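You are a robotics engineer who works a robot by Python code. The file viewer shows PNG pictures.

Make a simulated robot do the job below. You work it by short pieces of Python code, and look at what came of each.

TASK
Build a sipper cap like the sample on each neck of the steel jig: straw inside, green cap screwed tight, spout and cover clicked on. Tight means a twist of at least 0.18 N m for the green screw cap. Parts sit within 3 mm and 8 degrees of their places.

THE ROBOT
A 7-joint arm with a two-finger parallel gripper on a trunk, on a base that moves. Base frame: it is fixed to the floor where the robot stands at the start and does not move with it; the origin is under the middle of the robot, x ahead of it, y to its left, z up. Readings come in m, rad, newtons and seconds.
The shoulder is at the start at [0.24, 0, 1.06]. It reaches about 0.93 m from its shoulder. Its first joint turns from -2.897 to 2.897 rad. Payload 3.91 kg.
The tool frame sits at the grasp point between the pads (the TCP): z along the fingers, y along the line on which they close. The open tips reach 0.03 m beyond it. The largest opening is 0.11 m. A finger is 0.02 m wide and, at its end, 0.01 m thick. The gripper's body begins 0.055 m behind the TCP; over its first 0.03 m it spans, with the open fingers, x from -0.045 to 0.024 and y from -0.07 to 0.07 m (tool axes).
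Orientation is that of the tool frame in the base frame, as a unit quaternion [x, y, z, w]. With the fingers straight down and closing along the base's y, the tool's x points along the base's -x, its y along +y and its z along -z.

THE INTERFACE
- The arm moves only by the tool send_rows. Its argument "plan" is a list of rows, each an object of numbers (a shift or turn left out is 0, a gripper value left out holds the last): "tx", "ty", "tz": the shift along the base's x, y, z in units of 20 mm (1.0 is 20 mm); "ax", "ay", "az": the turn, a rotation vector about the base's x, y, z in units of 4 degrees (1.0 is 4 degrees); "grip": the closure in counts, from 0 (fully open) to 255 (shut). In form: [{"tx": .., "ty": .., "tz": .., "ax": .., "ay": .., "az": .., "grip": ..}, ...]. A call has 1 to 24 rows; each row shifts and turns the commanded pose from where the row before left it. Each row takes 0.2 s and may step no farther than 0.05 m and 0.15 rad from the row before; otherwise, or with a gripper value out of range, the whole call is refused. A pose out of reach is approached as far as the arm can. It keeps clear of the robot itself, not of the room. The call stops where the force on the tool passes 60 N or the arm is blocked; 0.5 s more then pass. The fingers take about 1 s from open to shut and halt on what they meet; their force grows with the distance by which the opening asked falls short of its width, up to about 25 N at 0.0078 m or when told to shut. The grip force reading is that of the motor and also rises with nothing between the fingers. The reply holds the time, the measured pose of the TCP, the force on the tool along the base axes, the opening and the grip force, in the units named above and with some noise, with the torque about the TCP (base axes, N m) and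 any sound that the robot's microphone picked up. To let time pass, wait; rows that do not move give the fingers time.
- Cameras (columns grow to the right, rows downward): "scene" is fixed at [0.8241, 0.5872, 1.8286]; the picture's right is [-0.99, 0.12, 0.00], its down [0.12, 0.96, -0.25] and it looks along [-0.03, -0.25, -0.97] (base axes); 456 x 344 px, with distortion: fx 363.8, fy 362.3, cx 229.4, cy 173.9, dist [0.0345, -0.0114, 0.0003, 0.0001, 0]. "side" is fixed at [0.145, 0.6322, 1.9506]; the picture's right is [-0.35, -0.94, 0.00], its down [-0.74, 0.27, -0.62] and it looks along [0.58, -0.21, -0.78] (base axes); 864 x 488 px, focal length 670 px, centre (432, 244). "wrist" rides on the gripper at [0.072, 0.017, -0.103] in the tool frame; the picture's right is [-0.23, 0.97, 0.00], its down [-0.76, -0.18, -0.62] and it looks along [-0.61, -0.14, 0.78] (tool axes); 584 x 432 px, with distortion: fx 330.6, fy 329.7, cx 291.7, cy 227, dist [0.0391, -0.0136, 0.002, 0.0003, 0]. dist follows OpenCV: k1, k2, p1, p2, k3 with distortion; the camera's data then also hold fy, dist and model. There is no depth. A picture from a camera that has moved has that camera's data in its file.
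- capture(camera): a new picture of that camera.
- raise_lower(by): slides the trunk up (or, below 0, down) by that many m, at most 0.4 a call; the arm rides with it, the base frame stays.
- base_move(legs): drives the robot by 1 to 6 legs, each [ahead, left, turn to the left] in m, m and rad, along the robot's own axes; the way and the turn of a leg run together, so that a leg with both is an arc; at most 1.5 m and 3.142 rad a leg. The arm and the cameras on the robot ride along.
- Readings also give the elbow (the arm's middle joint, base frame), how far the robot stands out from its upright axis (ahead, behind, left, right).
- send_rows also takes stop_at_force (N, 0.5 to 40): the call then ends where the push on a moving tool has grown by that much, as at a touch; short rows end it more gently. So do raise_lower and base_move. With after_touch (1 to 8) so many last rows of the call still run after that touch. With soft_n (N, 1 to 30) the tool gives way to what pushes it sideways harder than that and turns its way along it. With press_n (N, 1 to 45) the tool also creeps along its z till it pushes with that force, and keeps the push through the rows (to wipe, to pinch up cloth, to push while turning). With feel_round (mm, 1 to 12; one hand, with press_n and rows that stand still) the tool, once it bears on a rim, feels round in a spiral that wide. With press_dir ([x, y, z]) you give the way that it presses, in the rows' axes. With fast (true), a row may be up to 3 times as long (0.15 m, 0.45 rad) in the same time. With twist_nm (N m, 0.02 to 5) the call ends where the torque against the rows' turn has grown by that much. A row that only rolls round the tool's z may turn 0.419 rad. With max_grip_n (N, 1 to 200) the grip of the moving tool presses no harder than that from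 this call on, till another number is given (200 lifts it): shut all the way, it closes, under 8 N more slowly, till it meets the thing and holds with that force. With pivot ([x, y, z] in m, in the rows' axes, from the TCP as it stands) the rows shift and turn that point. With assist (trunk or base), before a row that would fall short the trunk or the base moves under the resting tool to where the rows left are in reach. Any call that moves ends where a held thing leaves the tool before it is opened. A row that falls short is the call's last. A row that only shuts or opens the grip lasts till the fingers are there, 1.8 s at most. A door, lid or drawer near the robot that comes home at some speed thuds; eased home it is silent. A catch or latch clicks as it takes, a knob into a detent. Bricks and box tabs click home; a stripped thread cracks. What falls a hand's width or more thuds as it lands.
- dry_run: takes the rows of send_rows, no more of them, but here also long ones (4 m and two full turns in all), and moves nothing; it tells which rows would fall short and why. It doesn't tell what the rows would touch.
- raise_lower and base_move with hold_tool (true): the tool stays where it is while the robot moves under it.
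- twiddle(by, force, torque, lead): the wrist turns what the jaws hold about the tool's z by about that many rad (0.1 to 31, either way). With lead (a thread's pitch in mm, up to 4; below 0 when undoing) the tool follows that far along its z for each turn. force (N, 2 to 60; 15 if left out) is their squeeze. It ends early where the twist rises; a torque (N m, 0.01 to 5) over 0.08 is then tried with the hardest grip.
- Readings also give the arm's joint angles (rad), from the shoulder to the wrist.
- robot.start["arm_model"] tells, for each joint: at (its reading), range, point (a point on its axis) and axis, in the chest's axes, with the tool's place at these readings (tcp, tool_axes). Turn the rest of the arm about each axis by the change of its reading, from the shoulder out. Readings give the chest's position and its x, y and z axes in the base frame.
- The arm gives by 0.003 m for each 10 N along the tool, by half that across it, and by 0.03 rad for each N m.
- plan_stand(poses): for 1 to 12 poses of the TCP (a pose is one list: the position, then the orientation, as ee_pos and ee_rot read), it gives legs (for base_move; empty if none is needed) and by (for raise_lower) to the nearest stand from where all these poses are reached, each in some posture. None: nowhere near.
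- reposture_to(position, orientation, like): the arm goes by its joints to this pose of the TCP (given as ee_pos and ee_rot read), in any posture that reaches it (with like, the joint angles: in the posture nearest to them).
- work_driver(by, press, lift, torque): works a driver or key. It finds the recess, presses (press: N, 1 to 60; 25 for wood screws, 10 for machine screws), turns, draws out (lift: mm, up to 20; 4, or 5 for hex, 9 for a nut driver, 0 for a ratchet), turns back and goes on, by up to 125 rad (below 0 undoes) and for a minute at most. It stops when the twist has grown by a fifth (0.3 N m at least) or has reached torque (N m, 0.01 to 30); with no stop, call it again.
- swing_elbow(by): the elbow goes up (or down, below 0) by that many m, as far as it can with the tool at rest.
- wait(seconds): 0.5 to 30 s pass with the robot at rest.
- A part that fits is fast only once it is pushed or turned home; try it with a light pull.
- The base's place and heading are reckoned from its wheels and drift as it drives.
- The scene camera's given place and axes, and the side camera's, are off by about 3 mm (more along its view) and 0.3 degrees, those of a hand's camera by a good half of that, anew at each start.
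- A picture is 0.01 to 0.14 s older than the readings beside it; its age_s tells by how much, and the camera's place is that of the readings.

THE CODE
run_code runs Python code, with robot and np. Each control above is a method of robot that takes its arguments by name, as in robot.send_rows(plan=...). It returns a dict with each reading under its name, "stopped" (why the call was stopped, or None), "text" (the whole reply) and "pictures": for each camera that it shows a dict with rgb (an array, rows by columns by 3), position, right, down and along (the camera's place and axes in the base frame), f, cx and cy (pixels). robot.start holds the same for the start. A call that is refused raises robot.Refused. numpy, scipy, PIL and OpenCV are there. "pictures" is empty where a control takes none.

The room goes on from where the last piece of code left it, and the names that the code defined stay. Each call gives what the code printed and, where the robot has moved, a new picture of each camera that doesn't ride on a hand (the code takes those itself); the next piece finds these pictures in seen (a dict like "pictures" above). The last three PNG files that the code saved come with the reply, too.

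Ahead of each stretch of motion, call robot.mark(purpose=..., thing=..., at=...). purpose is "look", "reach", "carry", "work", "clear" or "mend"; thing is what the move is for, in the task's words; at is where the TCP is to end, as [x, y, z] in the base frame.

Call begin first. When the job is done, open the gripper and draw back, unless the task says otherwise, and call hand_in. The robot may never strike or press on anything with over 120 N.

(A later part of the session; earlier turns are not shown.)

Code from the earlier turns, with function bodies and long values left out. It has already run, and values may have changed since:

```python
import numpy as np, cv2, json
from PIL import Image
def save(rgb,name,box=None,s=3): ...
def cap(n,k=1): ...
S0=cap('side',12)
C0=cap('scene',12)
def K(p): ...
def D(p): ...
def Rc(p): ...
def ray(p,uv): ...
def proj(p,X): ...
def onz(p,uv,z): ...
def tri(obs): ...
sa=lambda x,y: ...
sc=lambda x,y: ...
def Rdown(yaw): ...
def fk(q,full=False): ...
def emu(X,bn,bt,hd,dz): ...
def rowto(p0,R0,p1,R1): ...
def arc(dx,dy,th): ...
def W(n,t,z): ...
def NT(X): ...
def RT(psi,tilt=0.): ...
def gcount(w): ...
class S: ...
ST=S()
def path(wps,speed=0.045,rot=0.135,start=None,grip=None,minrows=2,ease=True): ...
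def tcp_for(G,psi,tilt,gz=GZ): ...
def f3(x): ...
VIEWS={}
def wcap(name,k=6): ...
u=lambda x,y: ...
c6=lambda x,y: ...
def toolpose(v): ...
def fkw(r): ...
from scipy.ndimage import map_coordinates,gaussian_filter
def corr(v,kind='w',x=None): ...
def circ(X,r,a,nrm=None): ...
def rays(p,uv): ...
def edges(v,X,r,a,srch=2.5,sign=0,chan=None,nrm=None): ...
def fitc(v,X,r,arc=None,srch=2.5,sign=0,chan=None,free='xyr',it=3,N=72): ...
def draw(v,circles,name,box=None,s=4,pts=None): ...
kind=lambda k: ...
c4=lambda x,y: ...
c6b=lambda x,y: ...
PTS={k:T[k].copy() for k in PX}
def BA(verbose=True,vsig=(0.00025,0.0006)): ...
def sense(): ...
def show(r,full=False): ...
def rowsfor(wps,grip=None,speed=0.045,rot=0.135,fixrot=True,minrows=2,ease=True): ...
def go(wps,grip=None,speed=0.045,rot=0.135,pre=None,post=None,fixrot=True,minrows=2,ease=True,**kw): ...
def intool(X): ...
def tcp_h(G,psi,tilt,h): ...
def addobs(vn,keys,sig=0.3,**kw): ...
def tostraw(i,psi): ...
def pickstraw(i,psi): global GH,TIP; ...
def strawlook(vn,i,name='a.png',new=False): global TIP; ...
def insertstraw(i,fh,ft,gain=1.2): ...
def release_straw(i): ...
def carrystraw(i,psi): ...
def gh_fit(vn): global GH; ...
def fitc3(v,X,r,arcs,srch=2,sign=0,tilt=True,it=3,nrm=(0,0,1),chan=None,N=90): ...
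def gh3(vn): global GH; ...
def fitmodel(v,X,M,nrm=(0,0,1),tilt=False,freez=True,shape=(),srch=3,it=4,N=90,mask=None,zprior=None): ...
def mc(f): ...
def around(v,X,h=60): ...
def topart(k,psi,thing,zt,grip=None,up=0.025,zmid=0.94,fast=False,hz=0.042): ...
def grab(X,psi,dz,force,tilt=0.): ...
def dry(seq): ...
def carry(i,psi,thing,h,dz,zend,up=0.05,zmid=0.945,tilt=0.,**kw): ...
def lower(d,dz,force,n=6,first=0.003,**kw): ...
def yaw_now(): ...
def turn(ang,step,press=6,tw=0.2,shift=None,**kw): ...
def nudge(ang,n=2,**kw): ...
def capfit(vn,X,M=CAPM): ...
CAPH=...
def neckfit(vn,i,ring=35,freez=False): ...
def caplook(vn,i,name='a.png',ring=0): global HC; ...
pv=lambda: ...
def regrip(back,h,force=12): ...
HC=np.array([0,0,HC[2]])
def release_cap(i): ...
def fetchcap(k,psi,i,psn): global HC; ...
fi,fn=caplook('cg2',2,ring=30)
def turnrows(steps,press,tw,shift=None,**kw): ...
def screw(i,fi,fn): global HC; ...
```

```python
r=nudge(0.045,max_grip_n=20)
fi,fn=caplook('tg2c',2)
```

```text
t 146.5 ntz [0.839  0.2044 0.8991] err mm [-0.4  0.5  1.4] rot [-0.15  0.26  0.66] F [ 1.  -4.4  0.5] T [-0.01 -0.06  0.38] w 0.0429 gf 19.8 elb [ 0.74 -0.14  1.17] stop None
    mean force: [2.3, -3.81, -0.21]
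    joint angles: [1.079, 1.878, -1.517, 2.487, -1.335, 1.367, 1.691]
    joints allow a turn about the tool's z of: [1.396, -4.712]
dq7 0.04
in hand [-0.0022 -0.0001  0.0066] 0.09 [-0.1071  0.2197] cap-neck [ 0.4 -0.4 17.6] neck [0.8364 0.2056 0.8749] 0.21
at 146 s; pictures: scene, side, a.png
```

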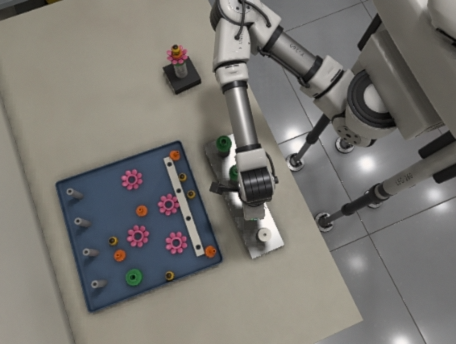

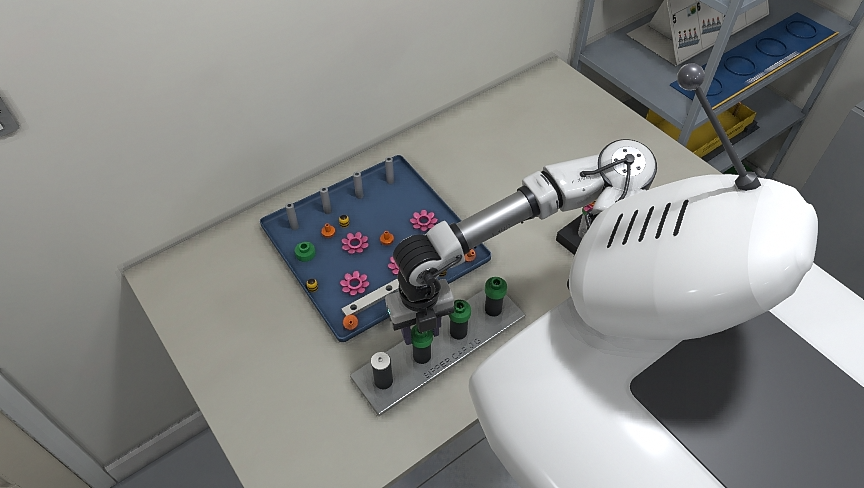

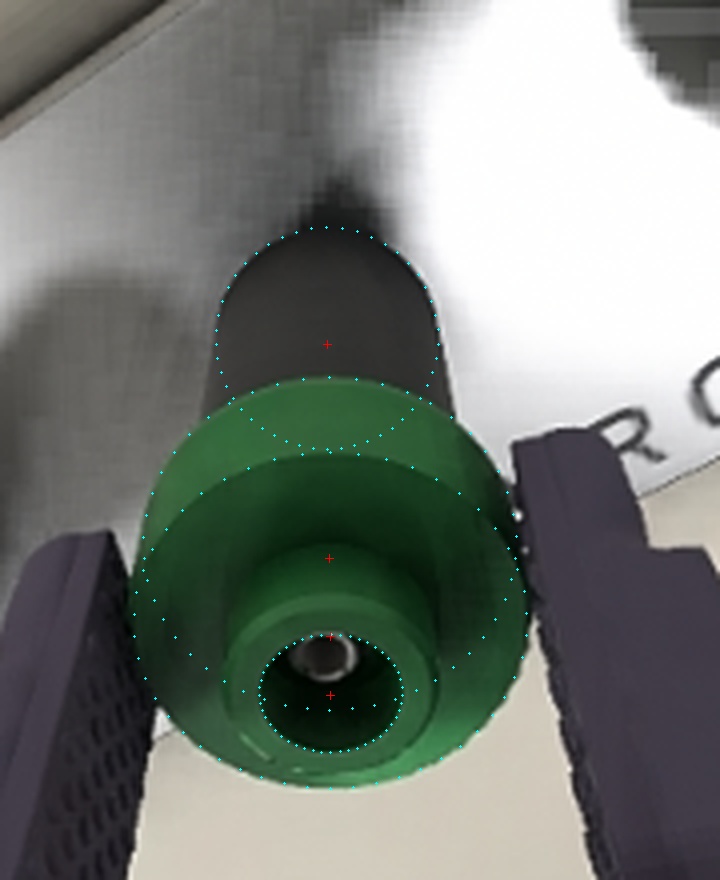

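```python
a=release_cap(2)
k='g1';psi=-1.15
topart(k,psi,'green cap',0.817,up=0.036,fast=True,zmid=0.945)
wcap('h'+k);c,f=capfit('h'+k,PTS[k]);print(NT(f['X']),f['rms'],f['inl']);b=draw(c,mc(f),None,(200,50,400,250),3)
Image.fromarray(np.hstack([a,b])).save('b.png')
assert f['inl']>90 and np.linalg.norm(f['X']-PTS[k])<0.007
r=grab(f['X'],psi,0.005,15)
assert 0.040<r['gripper_width']<0.044
wcap('g'+k);c,fi=capfit('g'+k,ST.P+ST.Ra.apply([0,0,0.005]),CAPH);HC=intool(fi['X']);print(HC,fi['rms'])
carry(1,1.2,'green cap',HC+[0,0,0.029],0.012,0.90,up=0.06,zmid=0.955,rot=0.2,fast=True)
fi,fn=caplook('cg1',1,ring=30)
```

```text
t 147.4 ntz [0.8389 0.2044 0.899 ] err mm [-0.4  0.4  1.3] rot [-0.11  0.26  0.6 ] F [-0.1  0.5 -0.3] T [-0.02 -0.02 -0.02] w 0.0579 gf 0.2 elb [ 0.74 -0.14  1.17] stop None
    mean force: [0.54, -0.41, -0.01]
    joint angles: [1.08, 1.878, -1.517, 2.487, -1.335, 1.365, 1.689]
    joints allow a turn about the tool's z of: [1.396, -4.712]
cap done [0.837  0.2051 0.8924] 0.26 127 [-0.1563  0.2788]
t 150.1 ntz [1.2002 0.2599 0.8535] err mm [ 0.6 -0.9 -1. ] rot [ 0.05  0.43 -0.76] F [ 0.1 -0.4  0.1] T [-0.01  0.01 -0.01] w 0.0579 gf 0.2 elb [0.9  0.06 1.06] stop None
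    joint angles: [0.353, 1.592, -1.611, 1.038, -1.527, 1.552, -1.292]
    joints allow a turn about the tool's z of: [4.189, -1.571]
[1.2001 0.2614 0.8125] 0.19316047568567227 139
t 152.3 ntz [1.1983 0.2613 0.8179] err mm [-1.8 -0.1  0.4] rot [ 0.13 -0.31  0.37] F [ 0.1 -0.1  0.1] T [-0.01  0.01  0.  ] w 0.0429 gf 14.4 elb [0.9  0.06 1.05] stop None
    mean force: [-0.09, -0.03, 0.12]
    joint angles: [0.354, 1.546, -1.639, 1.051, -1.559, 1.494, -1.299]
    joints allow a turn about the tool's z of: [4.189, -1.571]
[-0.0008 -0.      0.0054] 0.08877912358827912
t 155.8 ntz [0.8374 0.2946 0.9201] err mm [ 1.2  0.5 -1.1] rot [ 0.21 -0.08 -0.1 ] F [ 0.2  0.3 -0.6] T [ 0.03 -0.02  0.  ] w 0.0429 gf 15.0 elb [ 0.84 -0.06  1.08] stop None
    joint angles: [0.728, 1.604, -1.377, 2.393, -1.407, 1.674, -2.66]
    joints allow a turn about the tool's z of: [5.76, -0.349]
in hand [-0.001  -0.0001  0.0055] 0.09 [-0.098   0.3375] cap-neck [ 1.   0.7 39.7] neck [0.8369 0.2948 0.8749] 0.2
at 156 s; pictures: scene, side, b.png, a.png
```

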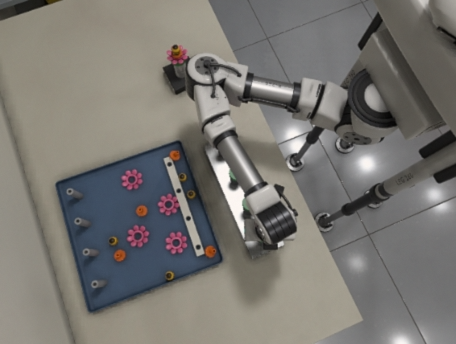

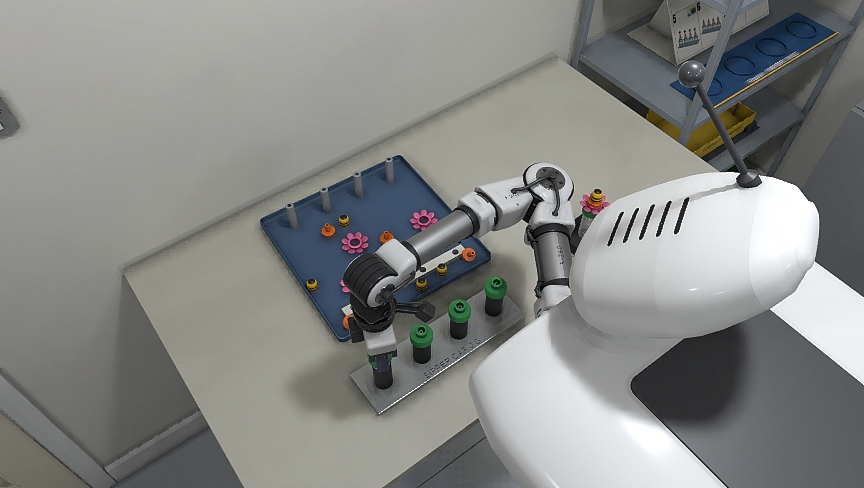

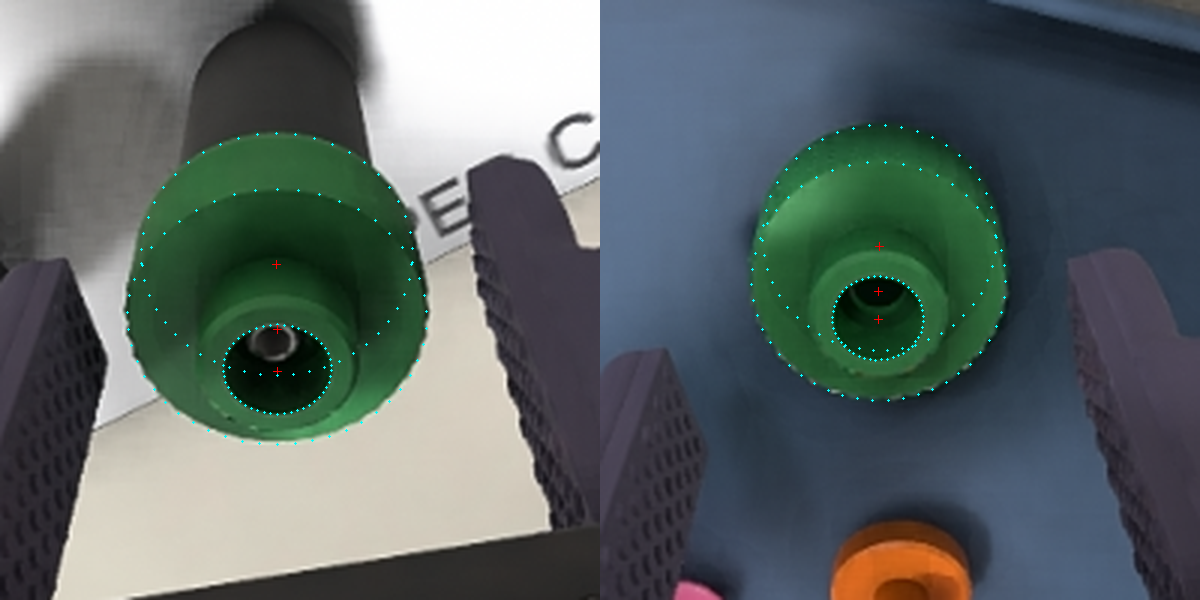

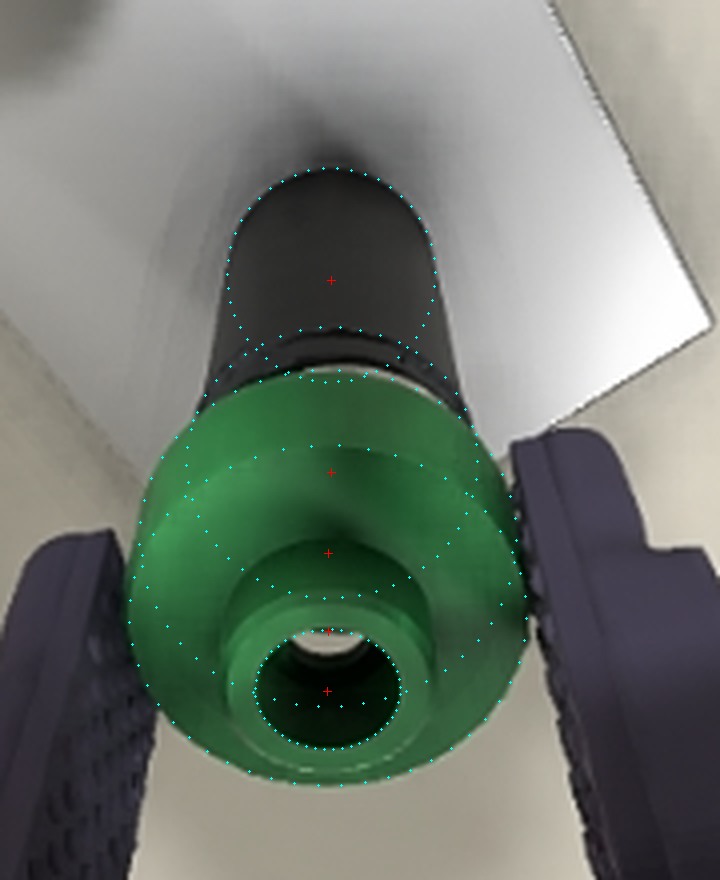

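```python
regrip.__defaults__=(18,)
r=screw(1,fi,fn)
if r['stopped'] and 'torque' in r['stopped']:
    Tz=r['ft_torque'][2];r=nudge(float(np.clip((0.42-Tz)/12,0.02,0.055)))
```

```text
t 157.8 ntz [0.8364 0.2948 0.9031] err mm [ 0.1  1.  11. ] rot [-0.22  0.09 -0.19] F [ 0.5 -1.  -0.9] T [ 0.03 -0.05  0.06] w 0.0429 gf 14.7 elb [ 0.84 -0.06  1.07] stop stopped in row 8: the force on the tool changed by as much as was asked; the commanded pose now lies on the row's line, as far along as the tool got
    joint angles: [0.724, 1.587, -1.415, 2.402, -1.442, 1.669, -2.653]
    joints allow a turn about the tool's z of: [5.76, -0.349]
    stopped in row 8: the force on the tool changed by as much as was asked; the commanded pose now lies on the row's line, as far along as the tool got
in hand [-0.0006 -0.0002  0.0055] 0.08 [ 0.1813 -0.0496] cap-neck [-0.3 -0.4 22.7] neck [0.8371 0.2957 0.8749] 0.12
t 163.1 ntz [0.8381 0.2939 0.8978] err mm [0. 0. 0.] rot [ 0.18 -0.02 -0.  ] F [-1.4 -2.9  5.1] T [ 0.04 -0.02  0.04] w 0.0429 gf 14.6 elb [ 0.81 -0.05  1.22] stop None
    joint angles: [0.759, 2.046, -1.6, 2.405, -1.257, 1.204, 2.243]
    joints allow a turn about the tool's z of: [0.698, -5.236]
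turned 5.0 dz mm -5.3 psi -3.8
in hand [-0.0009 -0.0002  0.0055] 0.09 [-0.1314 -0.1883] cap-neck [-0.2  0.  17.4] neck [0.8377 0.2945 0.8749] 0.09
t 168.2 ntz [0.8348 0.2957 0.8985] err mm [-2.6  1.3  0.8] rot [-0.07  0.08 -0.14] F [-0.8 -1.4 -0.2] T [-0.01  0.    0.02] w 0.0423 gf 15.3 elb [ 0.84 -0.07  1.09] stop None
    joint angles: [0.737, 1.655, -1.452, 2.405, -1.424, 1.59, -1.361]
    joints allow a turn about the tool's z of: [4.363, -1.571]
in hand [-0.0012 -0.0002  0.0053] 0.1 [0.1245 0.0276] cap-neck [-0.2  0.1 18.3] neck [0.8362 0.2952 0.8749] 0.12
t 172.3 ntz [0.8391 0.2953 0.8969] err mm [0. 0. 0.] rot [-0.07  0.11 -0.  ] F [ 0.6 -0.7 -0.4] T [-0.04  0.02 -0.18] w 0.0426 gf 15.2 elb [ 0.82 -0.06  1.18] stop stopped in row 18: the torque grew by the amount asked; the commanded pose is now the measured one
    joint angles: [0.756, 1.918, -1.559, 2.4, -1.321, 1.326, 1.585]
    joints allow a turn about the tool's z of: [1.396, -4.538]
    stopped in row 18: the torque grew by the amount asked; the commanded pose is now the measured one
turned 3.01 dz mm -1.6 psi -3.11
in hand [-0.0022 -0.0001  0.0053] 0.09 [-0.1041  0.0556] cap-neck [ 0.2 -0.1 16.8] neck [0.8367 0.2954 0.8749] 0.1
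t 173.2 ntz [0.8387 0.2955 0.8971] err mm [-0.4  0.2  0.2] rot [ 0.   -0.06  1.69] F [ 2.7 -2.6 -0.2] T [ 0.02 -0.01  0.39] w 0.0426 gf 14.9 elb [ 0.83 -0.06  1.16] stop None
    mean force: [2.35, -0.93, -0.41]
    joint angles: [0.752, 1.857, -1.536, 2.403, -1.351, 1.386, 1.625]
    joints allow a turn about the tool's z of: [1.396, -4.712]
dq7 0.04
at 173 s; pictures: scene, side, a.png
```

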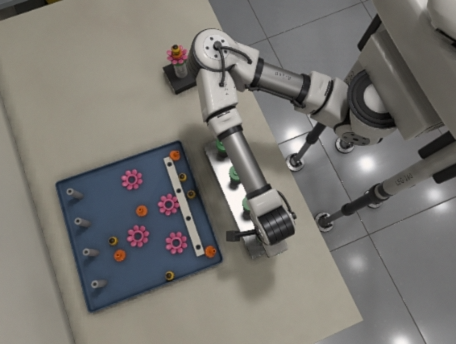

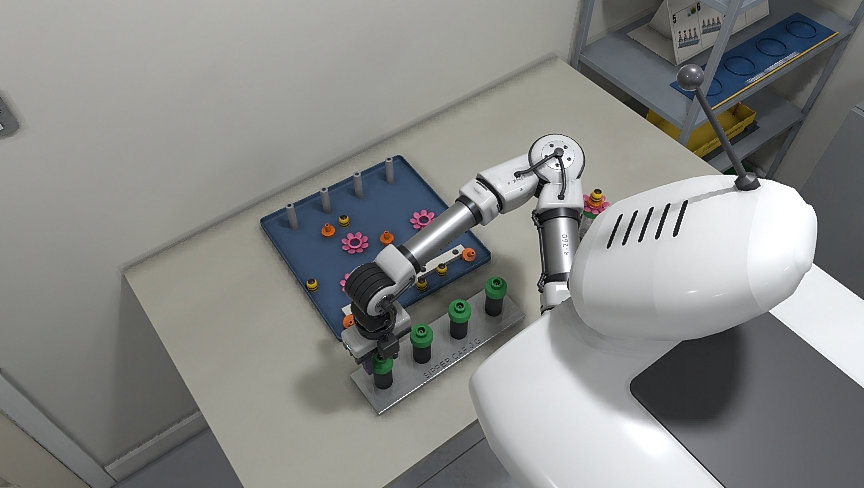

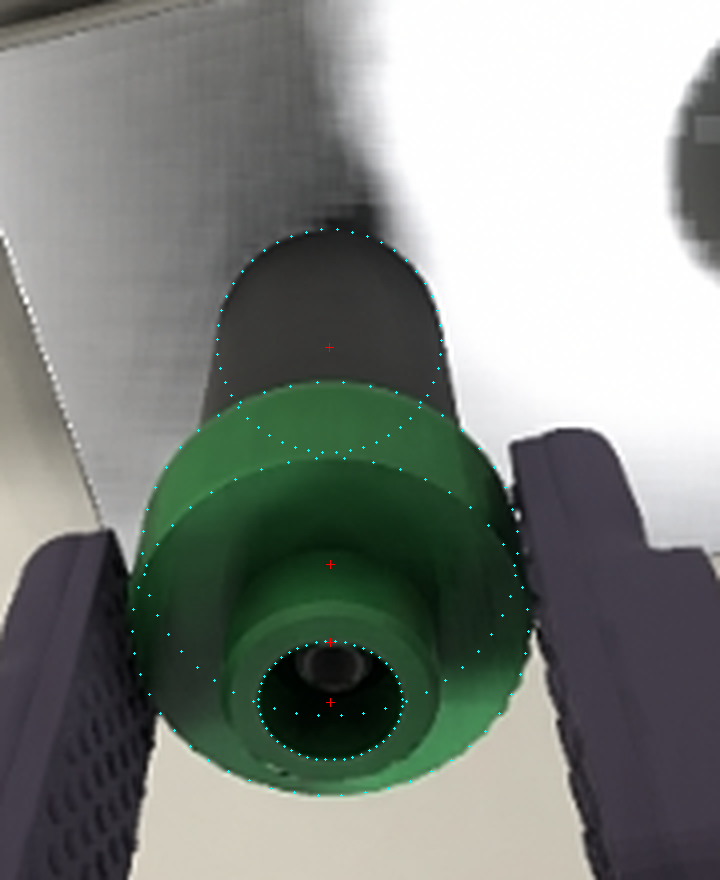

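```python
save(VIEWS['hg4']['rgb'],'a.png',(410,10,575,170),7)
a=draw(VIEWS['v1'],[],None,(20,20,250,210),5);Image.fromarray(a).save('b.png')
Sx=cap('side',16)
a=draw(S0,[],None,(572,180,622,240),14);b=draw(C0,[],None,(158,38,198,86),17.5)
Image.fromarray(np.hstack([a[:840],b[:840]])).save('c.png')
```

```text
at 173 s; pictures: a.png, b.png, c.png
```

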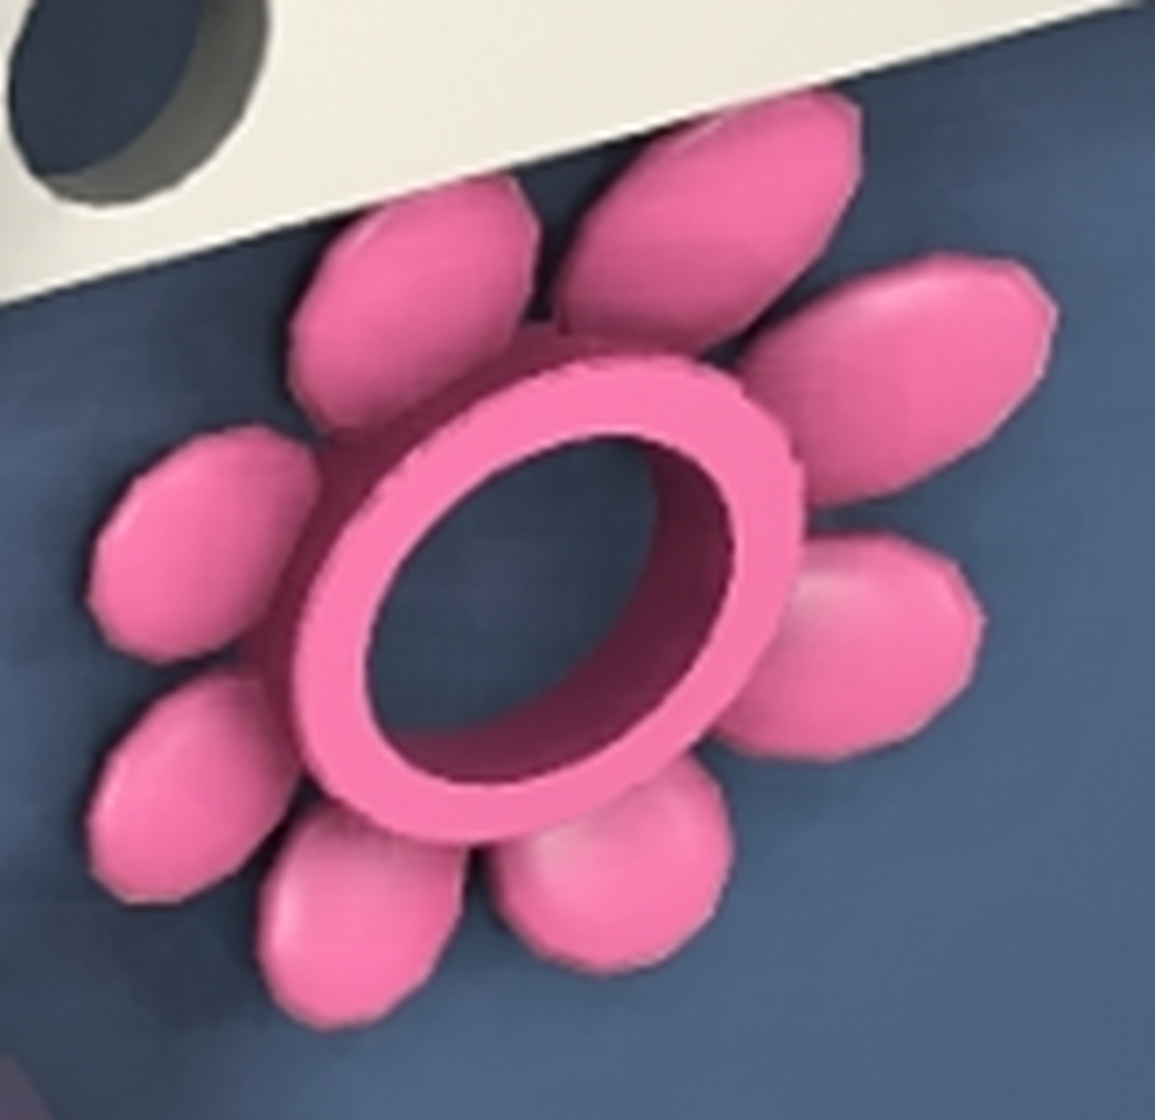

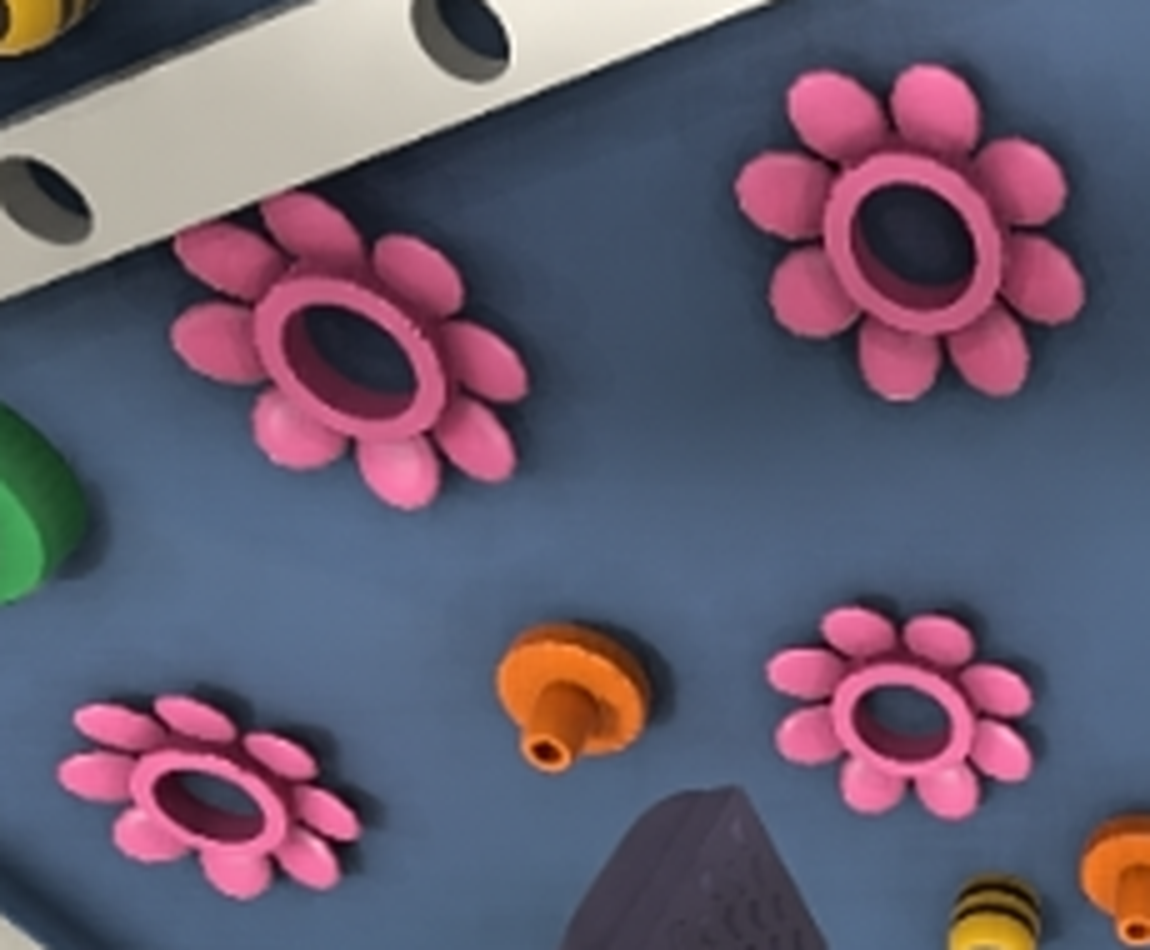

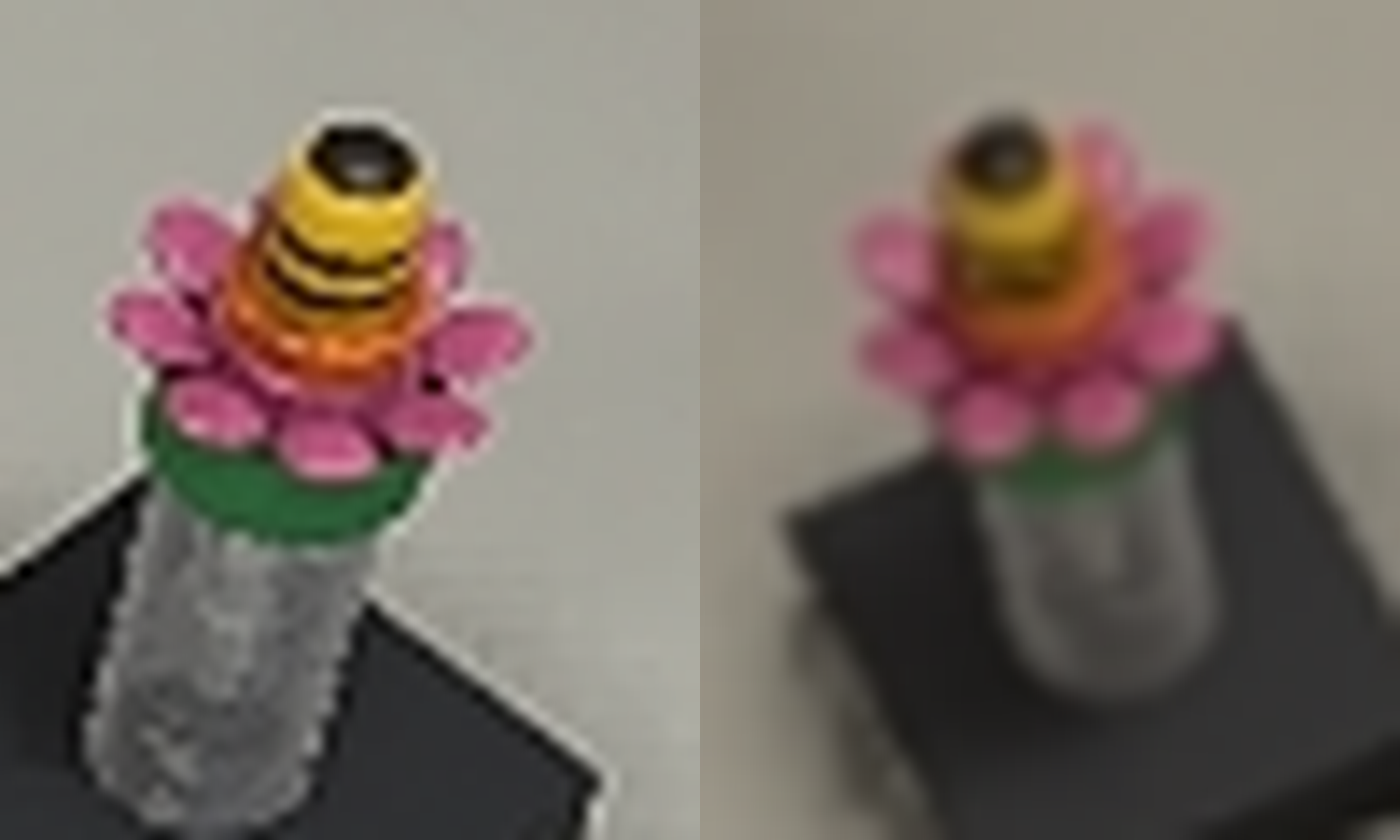

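```python
FLM=[dict(dz=0,r=0.0113,arcs=[(0,180)],sign=1),dict(dz=0,r=0.0148,arcs=[(0,70)],sign=-1),dict(dz=-0.0105,r=0.0113,arcs=[(180,45)])]
def pinkmask(v):
    im=v['rgb'];return ((im[...,0]-im[...,1])/(im.sum(2)/3+10)>0.3)&(im[...,2]>im[...,1])
def petals(c,X,z=-0.002,nrm=None):
    m=pinkmask(c).astype(float);a=np.linspace(0,2*np.pi,360,endpoint=False);rr=np.arange(0.016,0.04,0.0002);out=[]
    for r_ in rr:
        q=proj(c,circ(np.asarray(X)+[0,0,z],r_,a));out.append(map_coordinates(m,[q[:,1],q[:,0]],order=1))
    R=0.016+np.array(out).sum(0)*0.0002
    h=(R*np.exp(8j*a)).mean();ph=np.angle(h)/8
    tips=[R[(int(round(np.degrees(ph)))+45*k+np.arange(-6,7))%360].max() for k in range(8)]
    return ph,np.array(tips)
for vn,k in(('hg4','f3'),('v1','f1'),('v1','f2'),('v1','f3'),('v1','f4')):
    c=corr(VIEWS[vn]);f=fitmodel(c,PTS[k],FLM,freez=False,srch=3,shape=[([0,2],'r'),([1],'r'),([2],'dz')]);print(vn,k,NT(f['X']),f['shape'],round(f['rms'],2),f['ns'])
    for z in(-0.004,-0.002,0):
        ph,tp=petals(c,f['X'],z);print('   ',z,round(np.degrees(ph),1),np.round(tp*1000,1))
```

```text
hg4 f3 [1.0447 0.1093 0.7949] [ 0.0114  0.0161 -0.0105] 0.07 [90, 35, 22]
    -0.004 20.1 [33.1 33.2 32.2 31.1 30.5 30.7 31.1 32.4]
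    -0.002 20.1 [31.6 31.6 31.3 31.  31.3 31.6 31.2 31.5]
    0 20.1 [30.1 30.  30.4 31.  32.1 32.3 31.4 30.8]
v1 f1 [1.0646 0.2174 0.7949] [ 0.0114  0.0161 -0.0103] 0.07 [90, 35, 22]
    -0.004 5.5 [32.3 31.8 31.3 30.9 31.1 31.9 33.  32.6]
    -0.002 5.4 [31.5 31.7 31.9 31.6 31.4 31.6 32.1 31.6]
    0 5.4 [30.8 31.6 32.4 32.3 31.8 31.3 31.2 30.4]
v1 f2 [1.1569 0.159  0.7949] [ 0.0113  0.0163 -0.0103] 0.08 [90, 35, 22]
    -0.004 -5.3 [33.4 32.  31.2 31.4 30.7 31.6 33.2 33.9]
    -0.002 -5.5 [31.9 31.4 31.9 32.8 31.8 31.6 32.1 32.2]
    0 -5.7 [30.5 31.  32.7 34.1 32.8 31.6 30.8 30.4]
v1 f3 [1.0471 0.1077 0.7949] [ 0.0114  0.0162 -0.0104] 0.07 [90, 35, 22]
    -0.004 20.0 [31.3 31.  30.8 31.  31.5 33.4 33.7 33. ]
    -0.002 20.0 [31.1 31.8 32.  31.8 31.4 32.1 32.1 31.8]
    0 20.0 [31.  32.7 33.3 32.6 31.2 30.9 30.4 30.5]
v1 f4 [ 1.1203 -0.0022  0.7949] [ 0.0113  0.0163 -0.0104] 0.07 [90, 35, 21]
    -0.004 9.3 [32.  31.1 31.6 30.3 31.  33.1 35.3 34.2]
    -0.002 9.1 [31.1 31.9 33.6 32.1 31.4 31.8 32.9 31.8]
    0 8.8 [30.4 33.1 35.6 34.1 31.9 30.6 30.4 29.6]
at 173 s; pictures: none, as the robot has not moved
```

```python
FLM=[dict(dz=0,r=0.01135,arcs=[(0,180)],sign=1),dict(dz=0,r=0.0161,arcs=[(0,70)],sign=-1),dict(dz=-0.0104,r=0.01135,arcs=[(180,45)])]
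a=release_cap(1)
psi=-3.047
r=topart('f1',psi,'flower ring',0.818,grip=None,up=0.036,zmid=0.935,hz=0.052,post=None) if False else None
def topart(k,psi,thing,zt,grip=None,up=0.025,zmid=0.94,fast=False,hz=0.042,X=None):
    X=PTS[k] if X is None else X;P0=ST.P.copy();hov=X+[0,0,hz]
    robot.mark(purpose='reach',thing=thing,at=f3([X[0],X[1],zt]))
    mid=P0*0.6+hov*0.4;mid[2]=max(zmid,P0[2]+up)
    dps=psi-ST.psi;pre=hov+[0,0,0.03]+(P0-hov)*[0.08,0.08,0]
    kw=dict(fast=True) if fast else {}
    rows=rowsfor([(P0+[0,0,up],ST.psi,ST.tilt),(mid,ST.psi+dps*0.5,ST.tilt*0.3),(pre,ST.psi+dps*0.97,0.),(hov,psi,0.)],rot=0.3 if fast else 0.135)
    if grip: rows[min(2,len(rows)-1)]['grip']=gcount(grip)
    r=robot.send_rows(plan=rows,**kw);ST.p=hov;ST.psi=psi;ST.tilt=0.;show(r);return r
r=topart('f1',psi,'flower ring',0.818,grip=0.078,up=0.036,zmid=0.935,hz=0.052)
wcap('hf1');c,f=capfit('hf1',PTS['f1'],FLM);print(NT(f['X']),f['rms'],f['inl'])
f2_=fitmodel(c,f['X'],FLM,freez=False) ;ph,tp=petals(c,f['X']);print(np.degrees(ph),tp)
b=draw(c,mc(f),None,(190,40,390,240),3);Image.fromarray(np.hstack([a,b])).save('a.png');save(VIEWS['hf1']['rgb'],'b.png',None,2)
```

```text
t 174.0 ntz [0.8383 0.2952 0.8967] err mm [-0.8 -0.1 -0.2] rot [-0.03 -0.01  0.67] F [ 0.2 -0.3 -0.4] T [-0.    0.03  0.01] w 0.0577 gf 0.1 elb [ 0.83 -0.06  1.16] stop None
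    mean force: [1.61, -0.54, 0.07]
    joint angles: [0.752, 1.859, -1.536, 2.403, -1.351, 1.382, 1.642]
    joints allow a turn about the tool's z of: [1.396, -4.712]
cap done [0.8364 0.2951 0.8911] 0.19 128 [0.0913 0.1726]
t 176.1 ntz [1.0642 0.2179 0.8483] err mm [ 0.4 -0.1  1.4] rot [-0.1   0.26 -0.08] F [ 0.2 -0.3  0.3] T [-0.01  0.    0.  ] w 0.0777 gf 0.0 elb [ 0.84 -0.06  1.1 ] stop None
    joint angles: [0.726, 1.696, -1.689, 1.733, -1.461, 1.438, 0.901]
    joints allow a turn about the tool's z of: [2.269, -3.84]
[1.0626 0.2189 0.7965] 0.09206326229634715 127
5.410974252986106 [0.0313 0.0311 0.0312 0.0317 0.0321 0.0314 0.0311 0.0313]
at 176 s; pictures: scene, side, a.png, b.png
```

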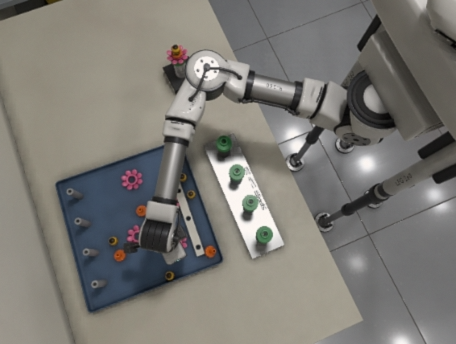

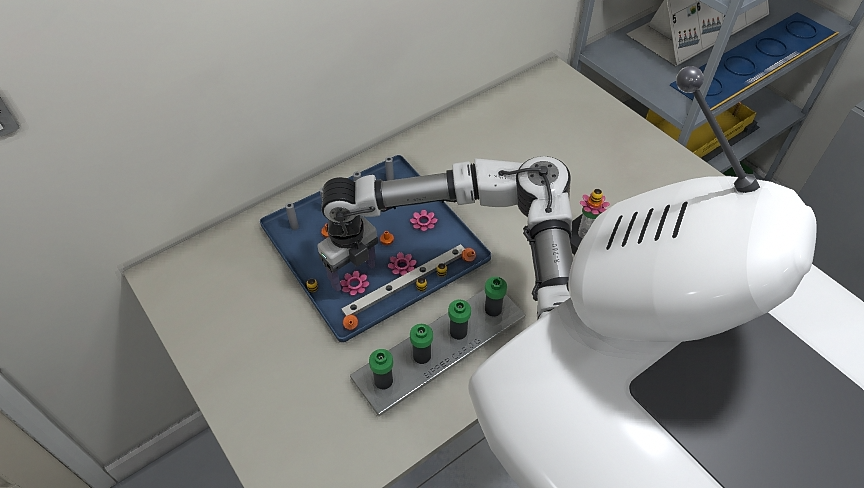

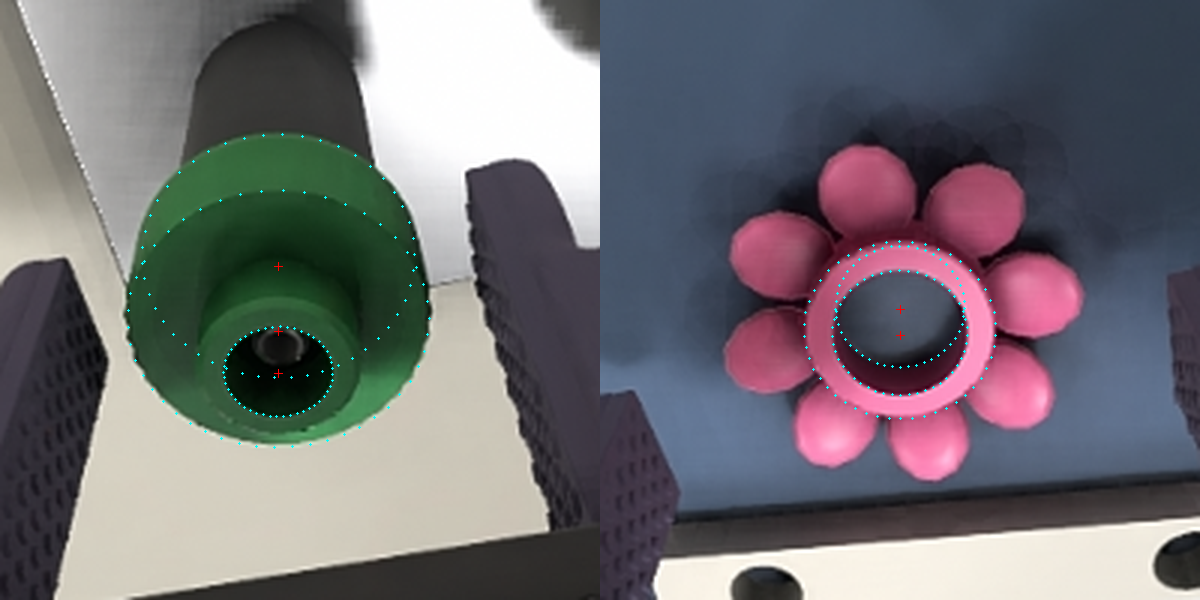

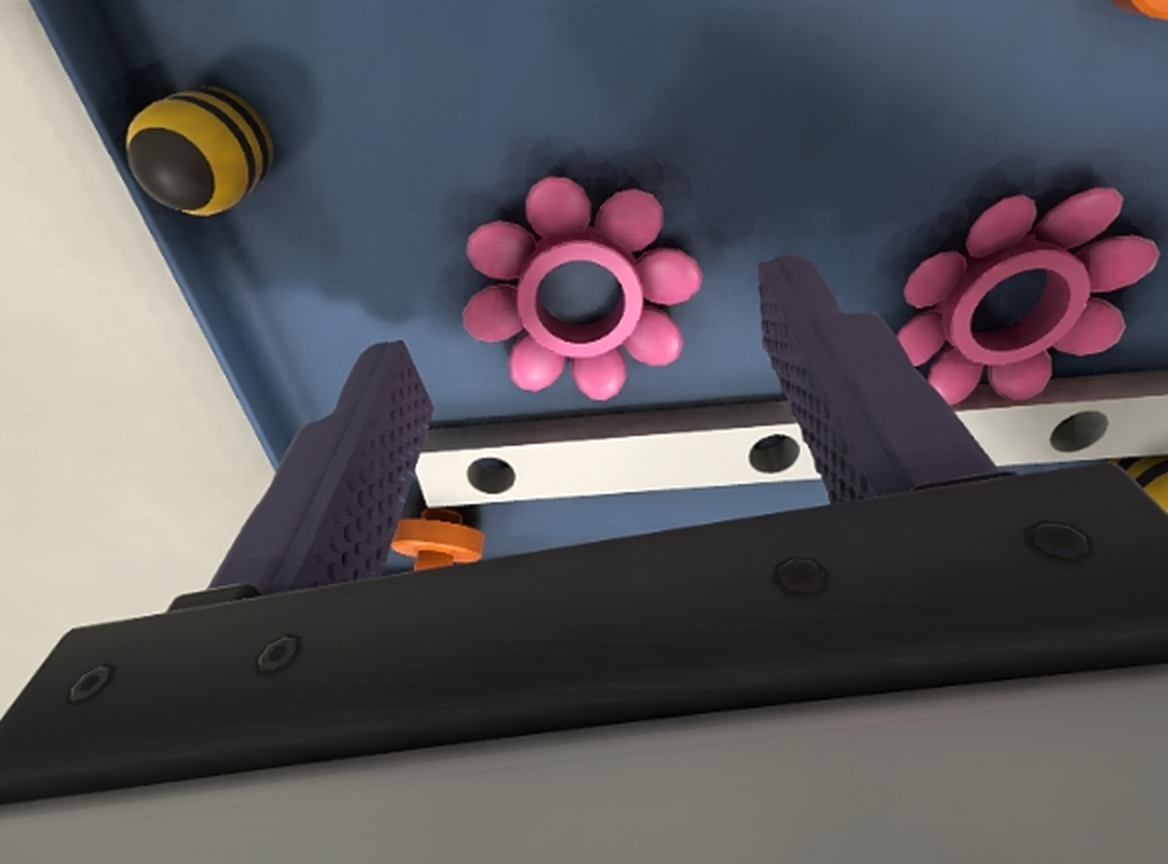

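```python
def flowerX(c,f,zt=0.795):
    return onz(c,f['uv'],(f['X'][2]+zt)/2)
X=flowerX(c,f);r=grab(X,psi,0.0222,8)
def flower_inhand(vn,h0):
    wcap(vn);c,fi=capfit(vn,ST.P+ST.Ra.apply(h0),FLM);ft=fitmodel(c,fi['X'],FLM,srch=2,tilt=True)
    print('in hand',intool(ft['X']),'tilt(tool xy)',np.degrees(ST.Ra.inv().apply(ft['nrm']))[:2],round(ft['rms'],2),ft['inl']);return c,ft
c,ft=flower_inhand('gf1',[0,0,0.0222]);HF=intool(ft['X'])
draw(c,mc(ft),'a.png',(170,60,420,260),5)
```

```text
t 178.9 ntz [1.0629 0.2185 0.8158] err mm [ 0.6 -0.4 -2.1] rot [0.27 0.07 0.06] F [-0.9  0.5 -0.4] T [0.   0.01 0.  ] w 0.0611 gf 6.9 elb [ 0.84 -0.06  1.08] stop None
    mean force: [-0.01, 0.01, -0.06]
    joint angles: [0.726, 1.658, -1.733, 1.742, -1.508, 1.393, 0.913]
    joints allow a turn about the tool's z of: [2.094, -3.84]
in hand [ 0.0007 -0.0001  0.021 ] tilt(tool xy) [ 0.2958 -0.3525] 0.08 136
at 179 s; pictures: scene, side, a.png
```

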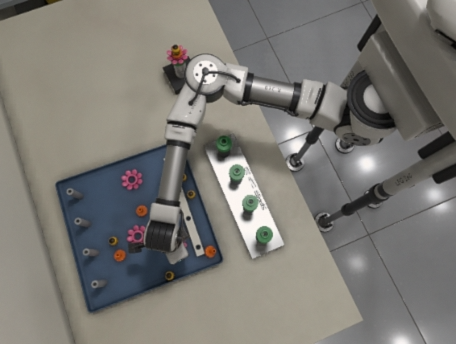

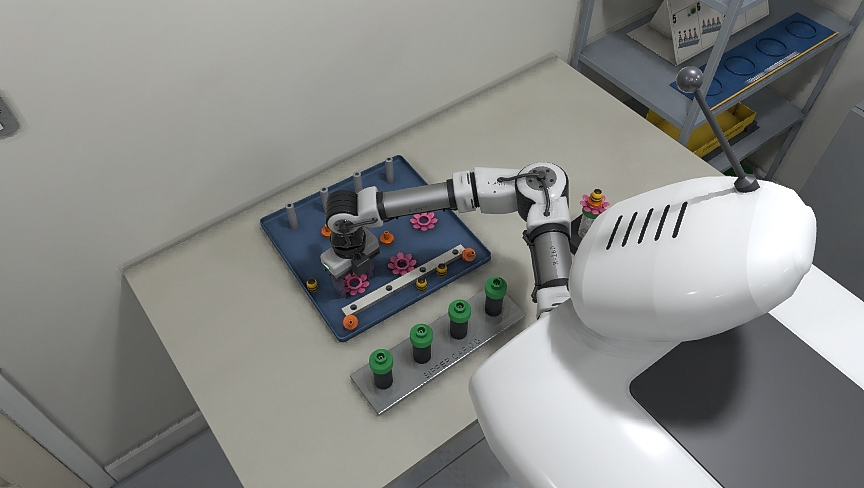

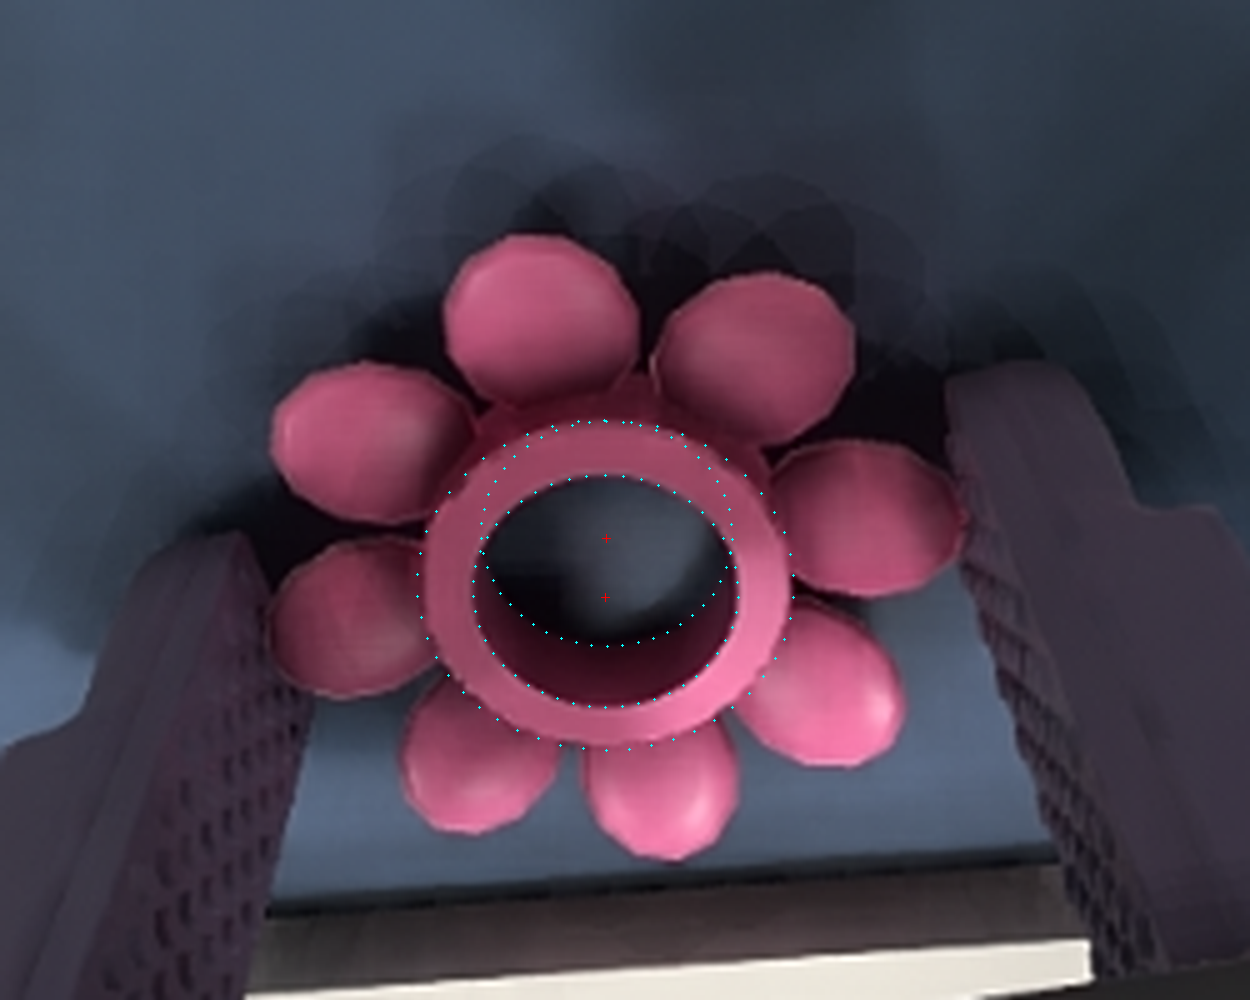

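```python
ZB=0.8912
r=carry(1,psi,'flower ring',HF+[0,0,0.0104],0.0162+0.007,0.912,up=0.05,zmid=0.95)
def flook(vn,i,name='a.png'):
    global HF
    c,ft=flower_inhand(vn,HF);HF=intool(ft['X']);c,fn=neckfit(vn,i,0)
    bot=ft['X']-ft['nrm']*0.0104;top=np.r_[fn['X'][:2],ZB]
    print('flower bottom - boss top',np.round(NT(bot-top)*1000,1),'neck',NT(fn['X']),round(fn['rms'],2),fn['ns'])
    draw(c,mc(ft)[:1]+mc(fn)[:1]+[(top,0.00715),(top-[0,0,0.028],0.0216)],name,(200,20,390,250),4.5);return ft,fn,top-bot
ft,fn,d=flook('cf1',1)
```

```text
t 181.1 ntz [0.8338 0.295  0.9279] err mm [-2.1  0.4 -1.6] rot [-0.29 -0.17 -0.02] F [0.6 0.7 0.4] T [ 0.01 -0.02 -0.02] w 0.0611 gf 6.6 elb [ 0.82 -0.06  1.17] stop None
    joint angles: [0.771, 1.894, -1.44, 2.396, -1.258, 1.426, 1.532]
    joints allow a turn about the tool's z of: [1.571, -4.538]
in hand [ 0.0006 -0.0001  0.0212] tilt(tool xy) [ 0.4405 -0.1454] 0.08 138
flower bottom - boss top [-1.8 -0.4  5.1] neck [0.8362 0.2955 0.8749] 0.09 [30, 10, 10, 2]
at 181 s; pictures: scene, side, a.png
```

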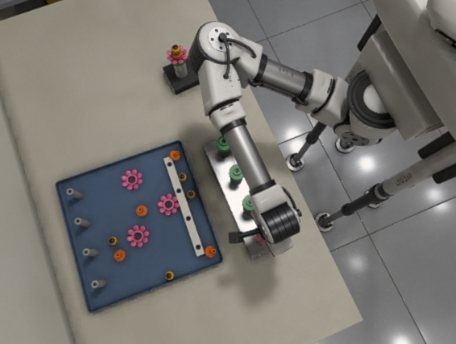

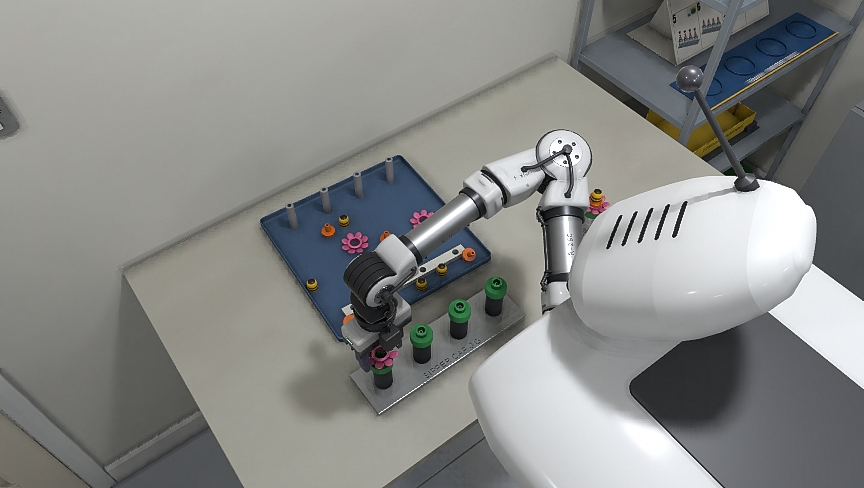

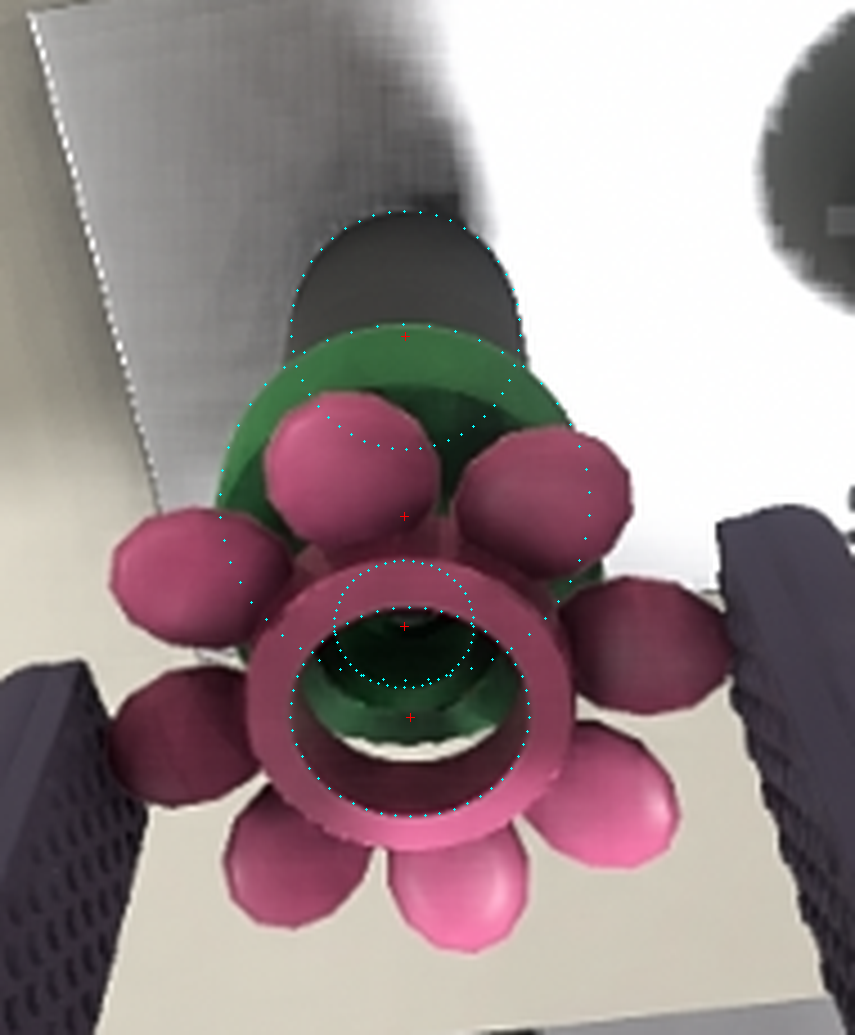

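```python
r=lower(d*1.15,-d[2]+0.0111+0.0015,3,n=7,first=0.001)
ft,fn,d=flook('sf1',1)
```

```text
t 183.1 ntz [0.8376 0.2951 0.9127] err mm [ 1.7 -0.4  2.5] rot [-0.3   0.05 -0.04] F [-0.3  0.3 -0.2] T [ 0.03 -0.02 -0.04] w 0.0611 gf 6.6 elb [ 0.82 -0.06  1.16] stop None
    joint angles: [0.761, 1.866, -1.48, 2.398, -1.304, 1.419, 1.538]
    joints allow a turn about the tool's z of: [1.571, -4.538]
in hand [ 0.0009 -0.0001  0.0205] tilt(tool xy) [ 0.3375 -0.2163] 0.08 123
flower bottom - boss top [ 1.2 -0.  -9.3] neck [0.8372 0.2951 0.8749] 0.11 [26, 10, 9, 2]
at 183 s; pictures: scene, side, a.png
```

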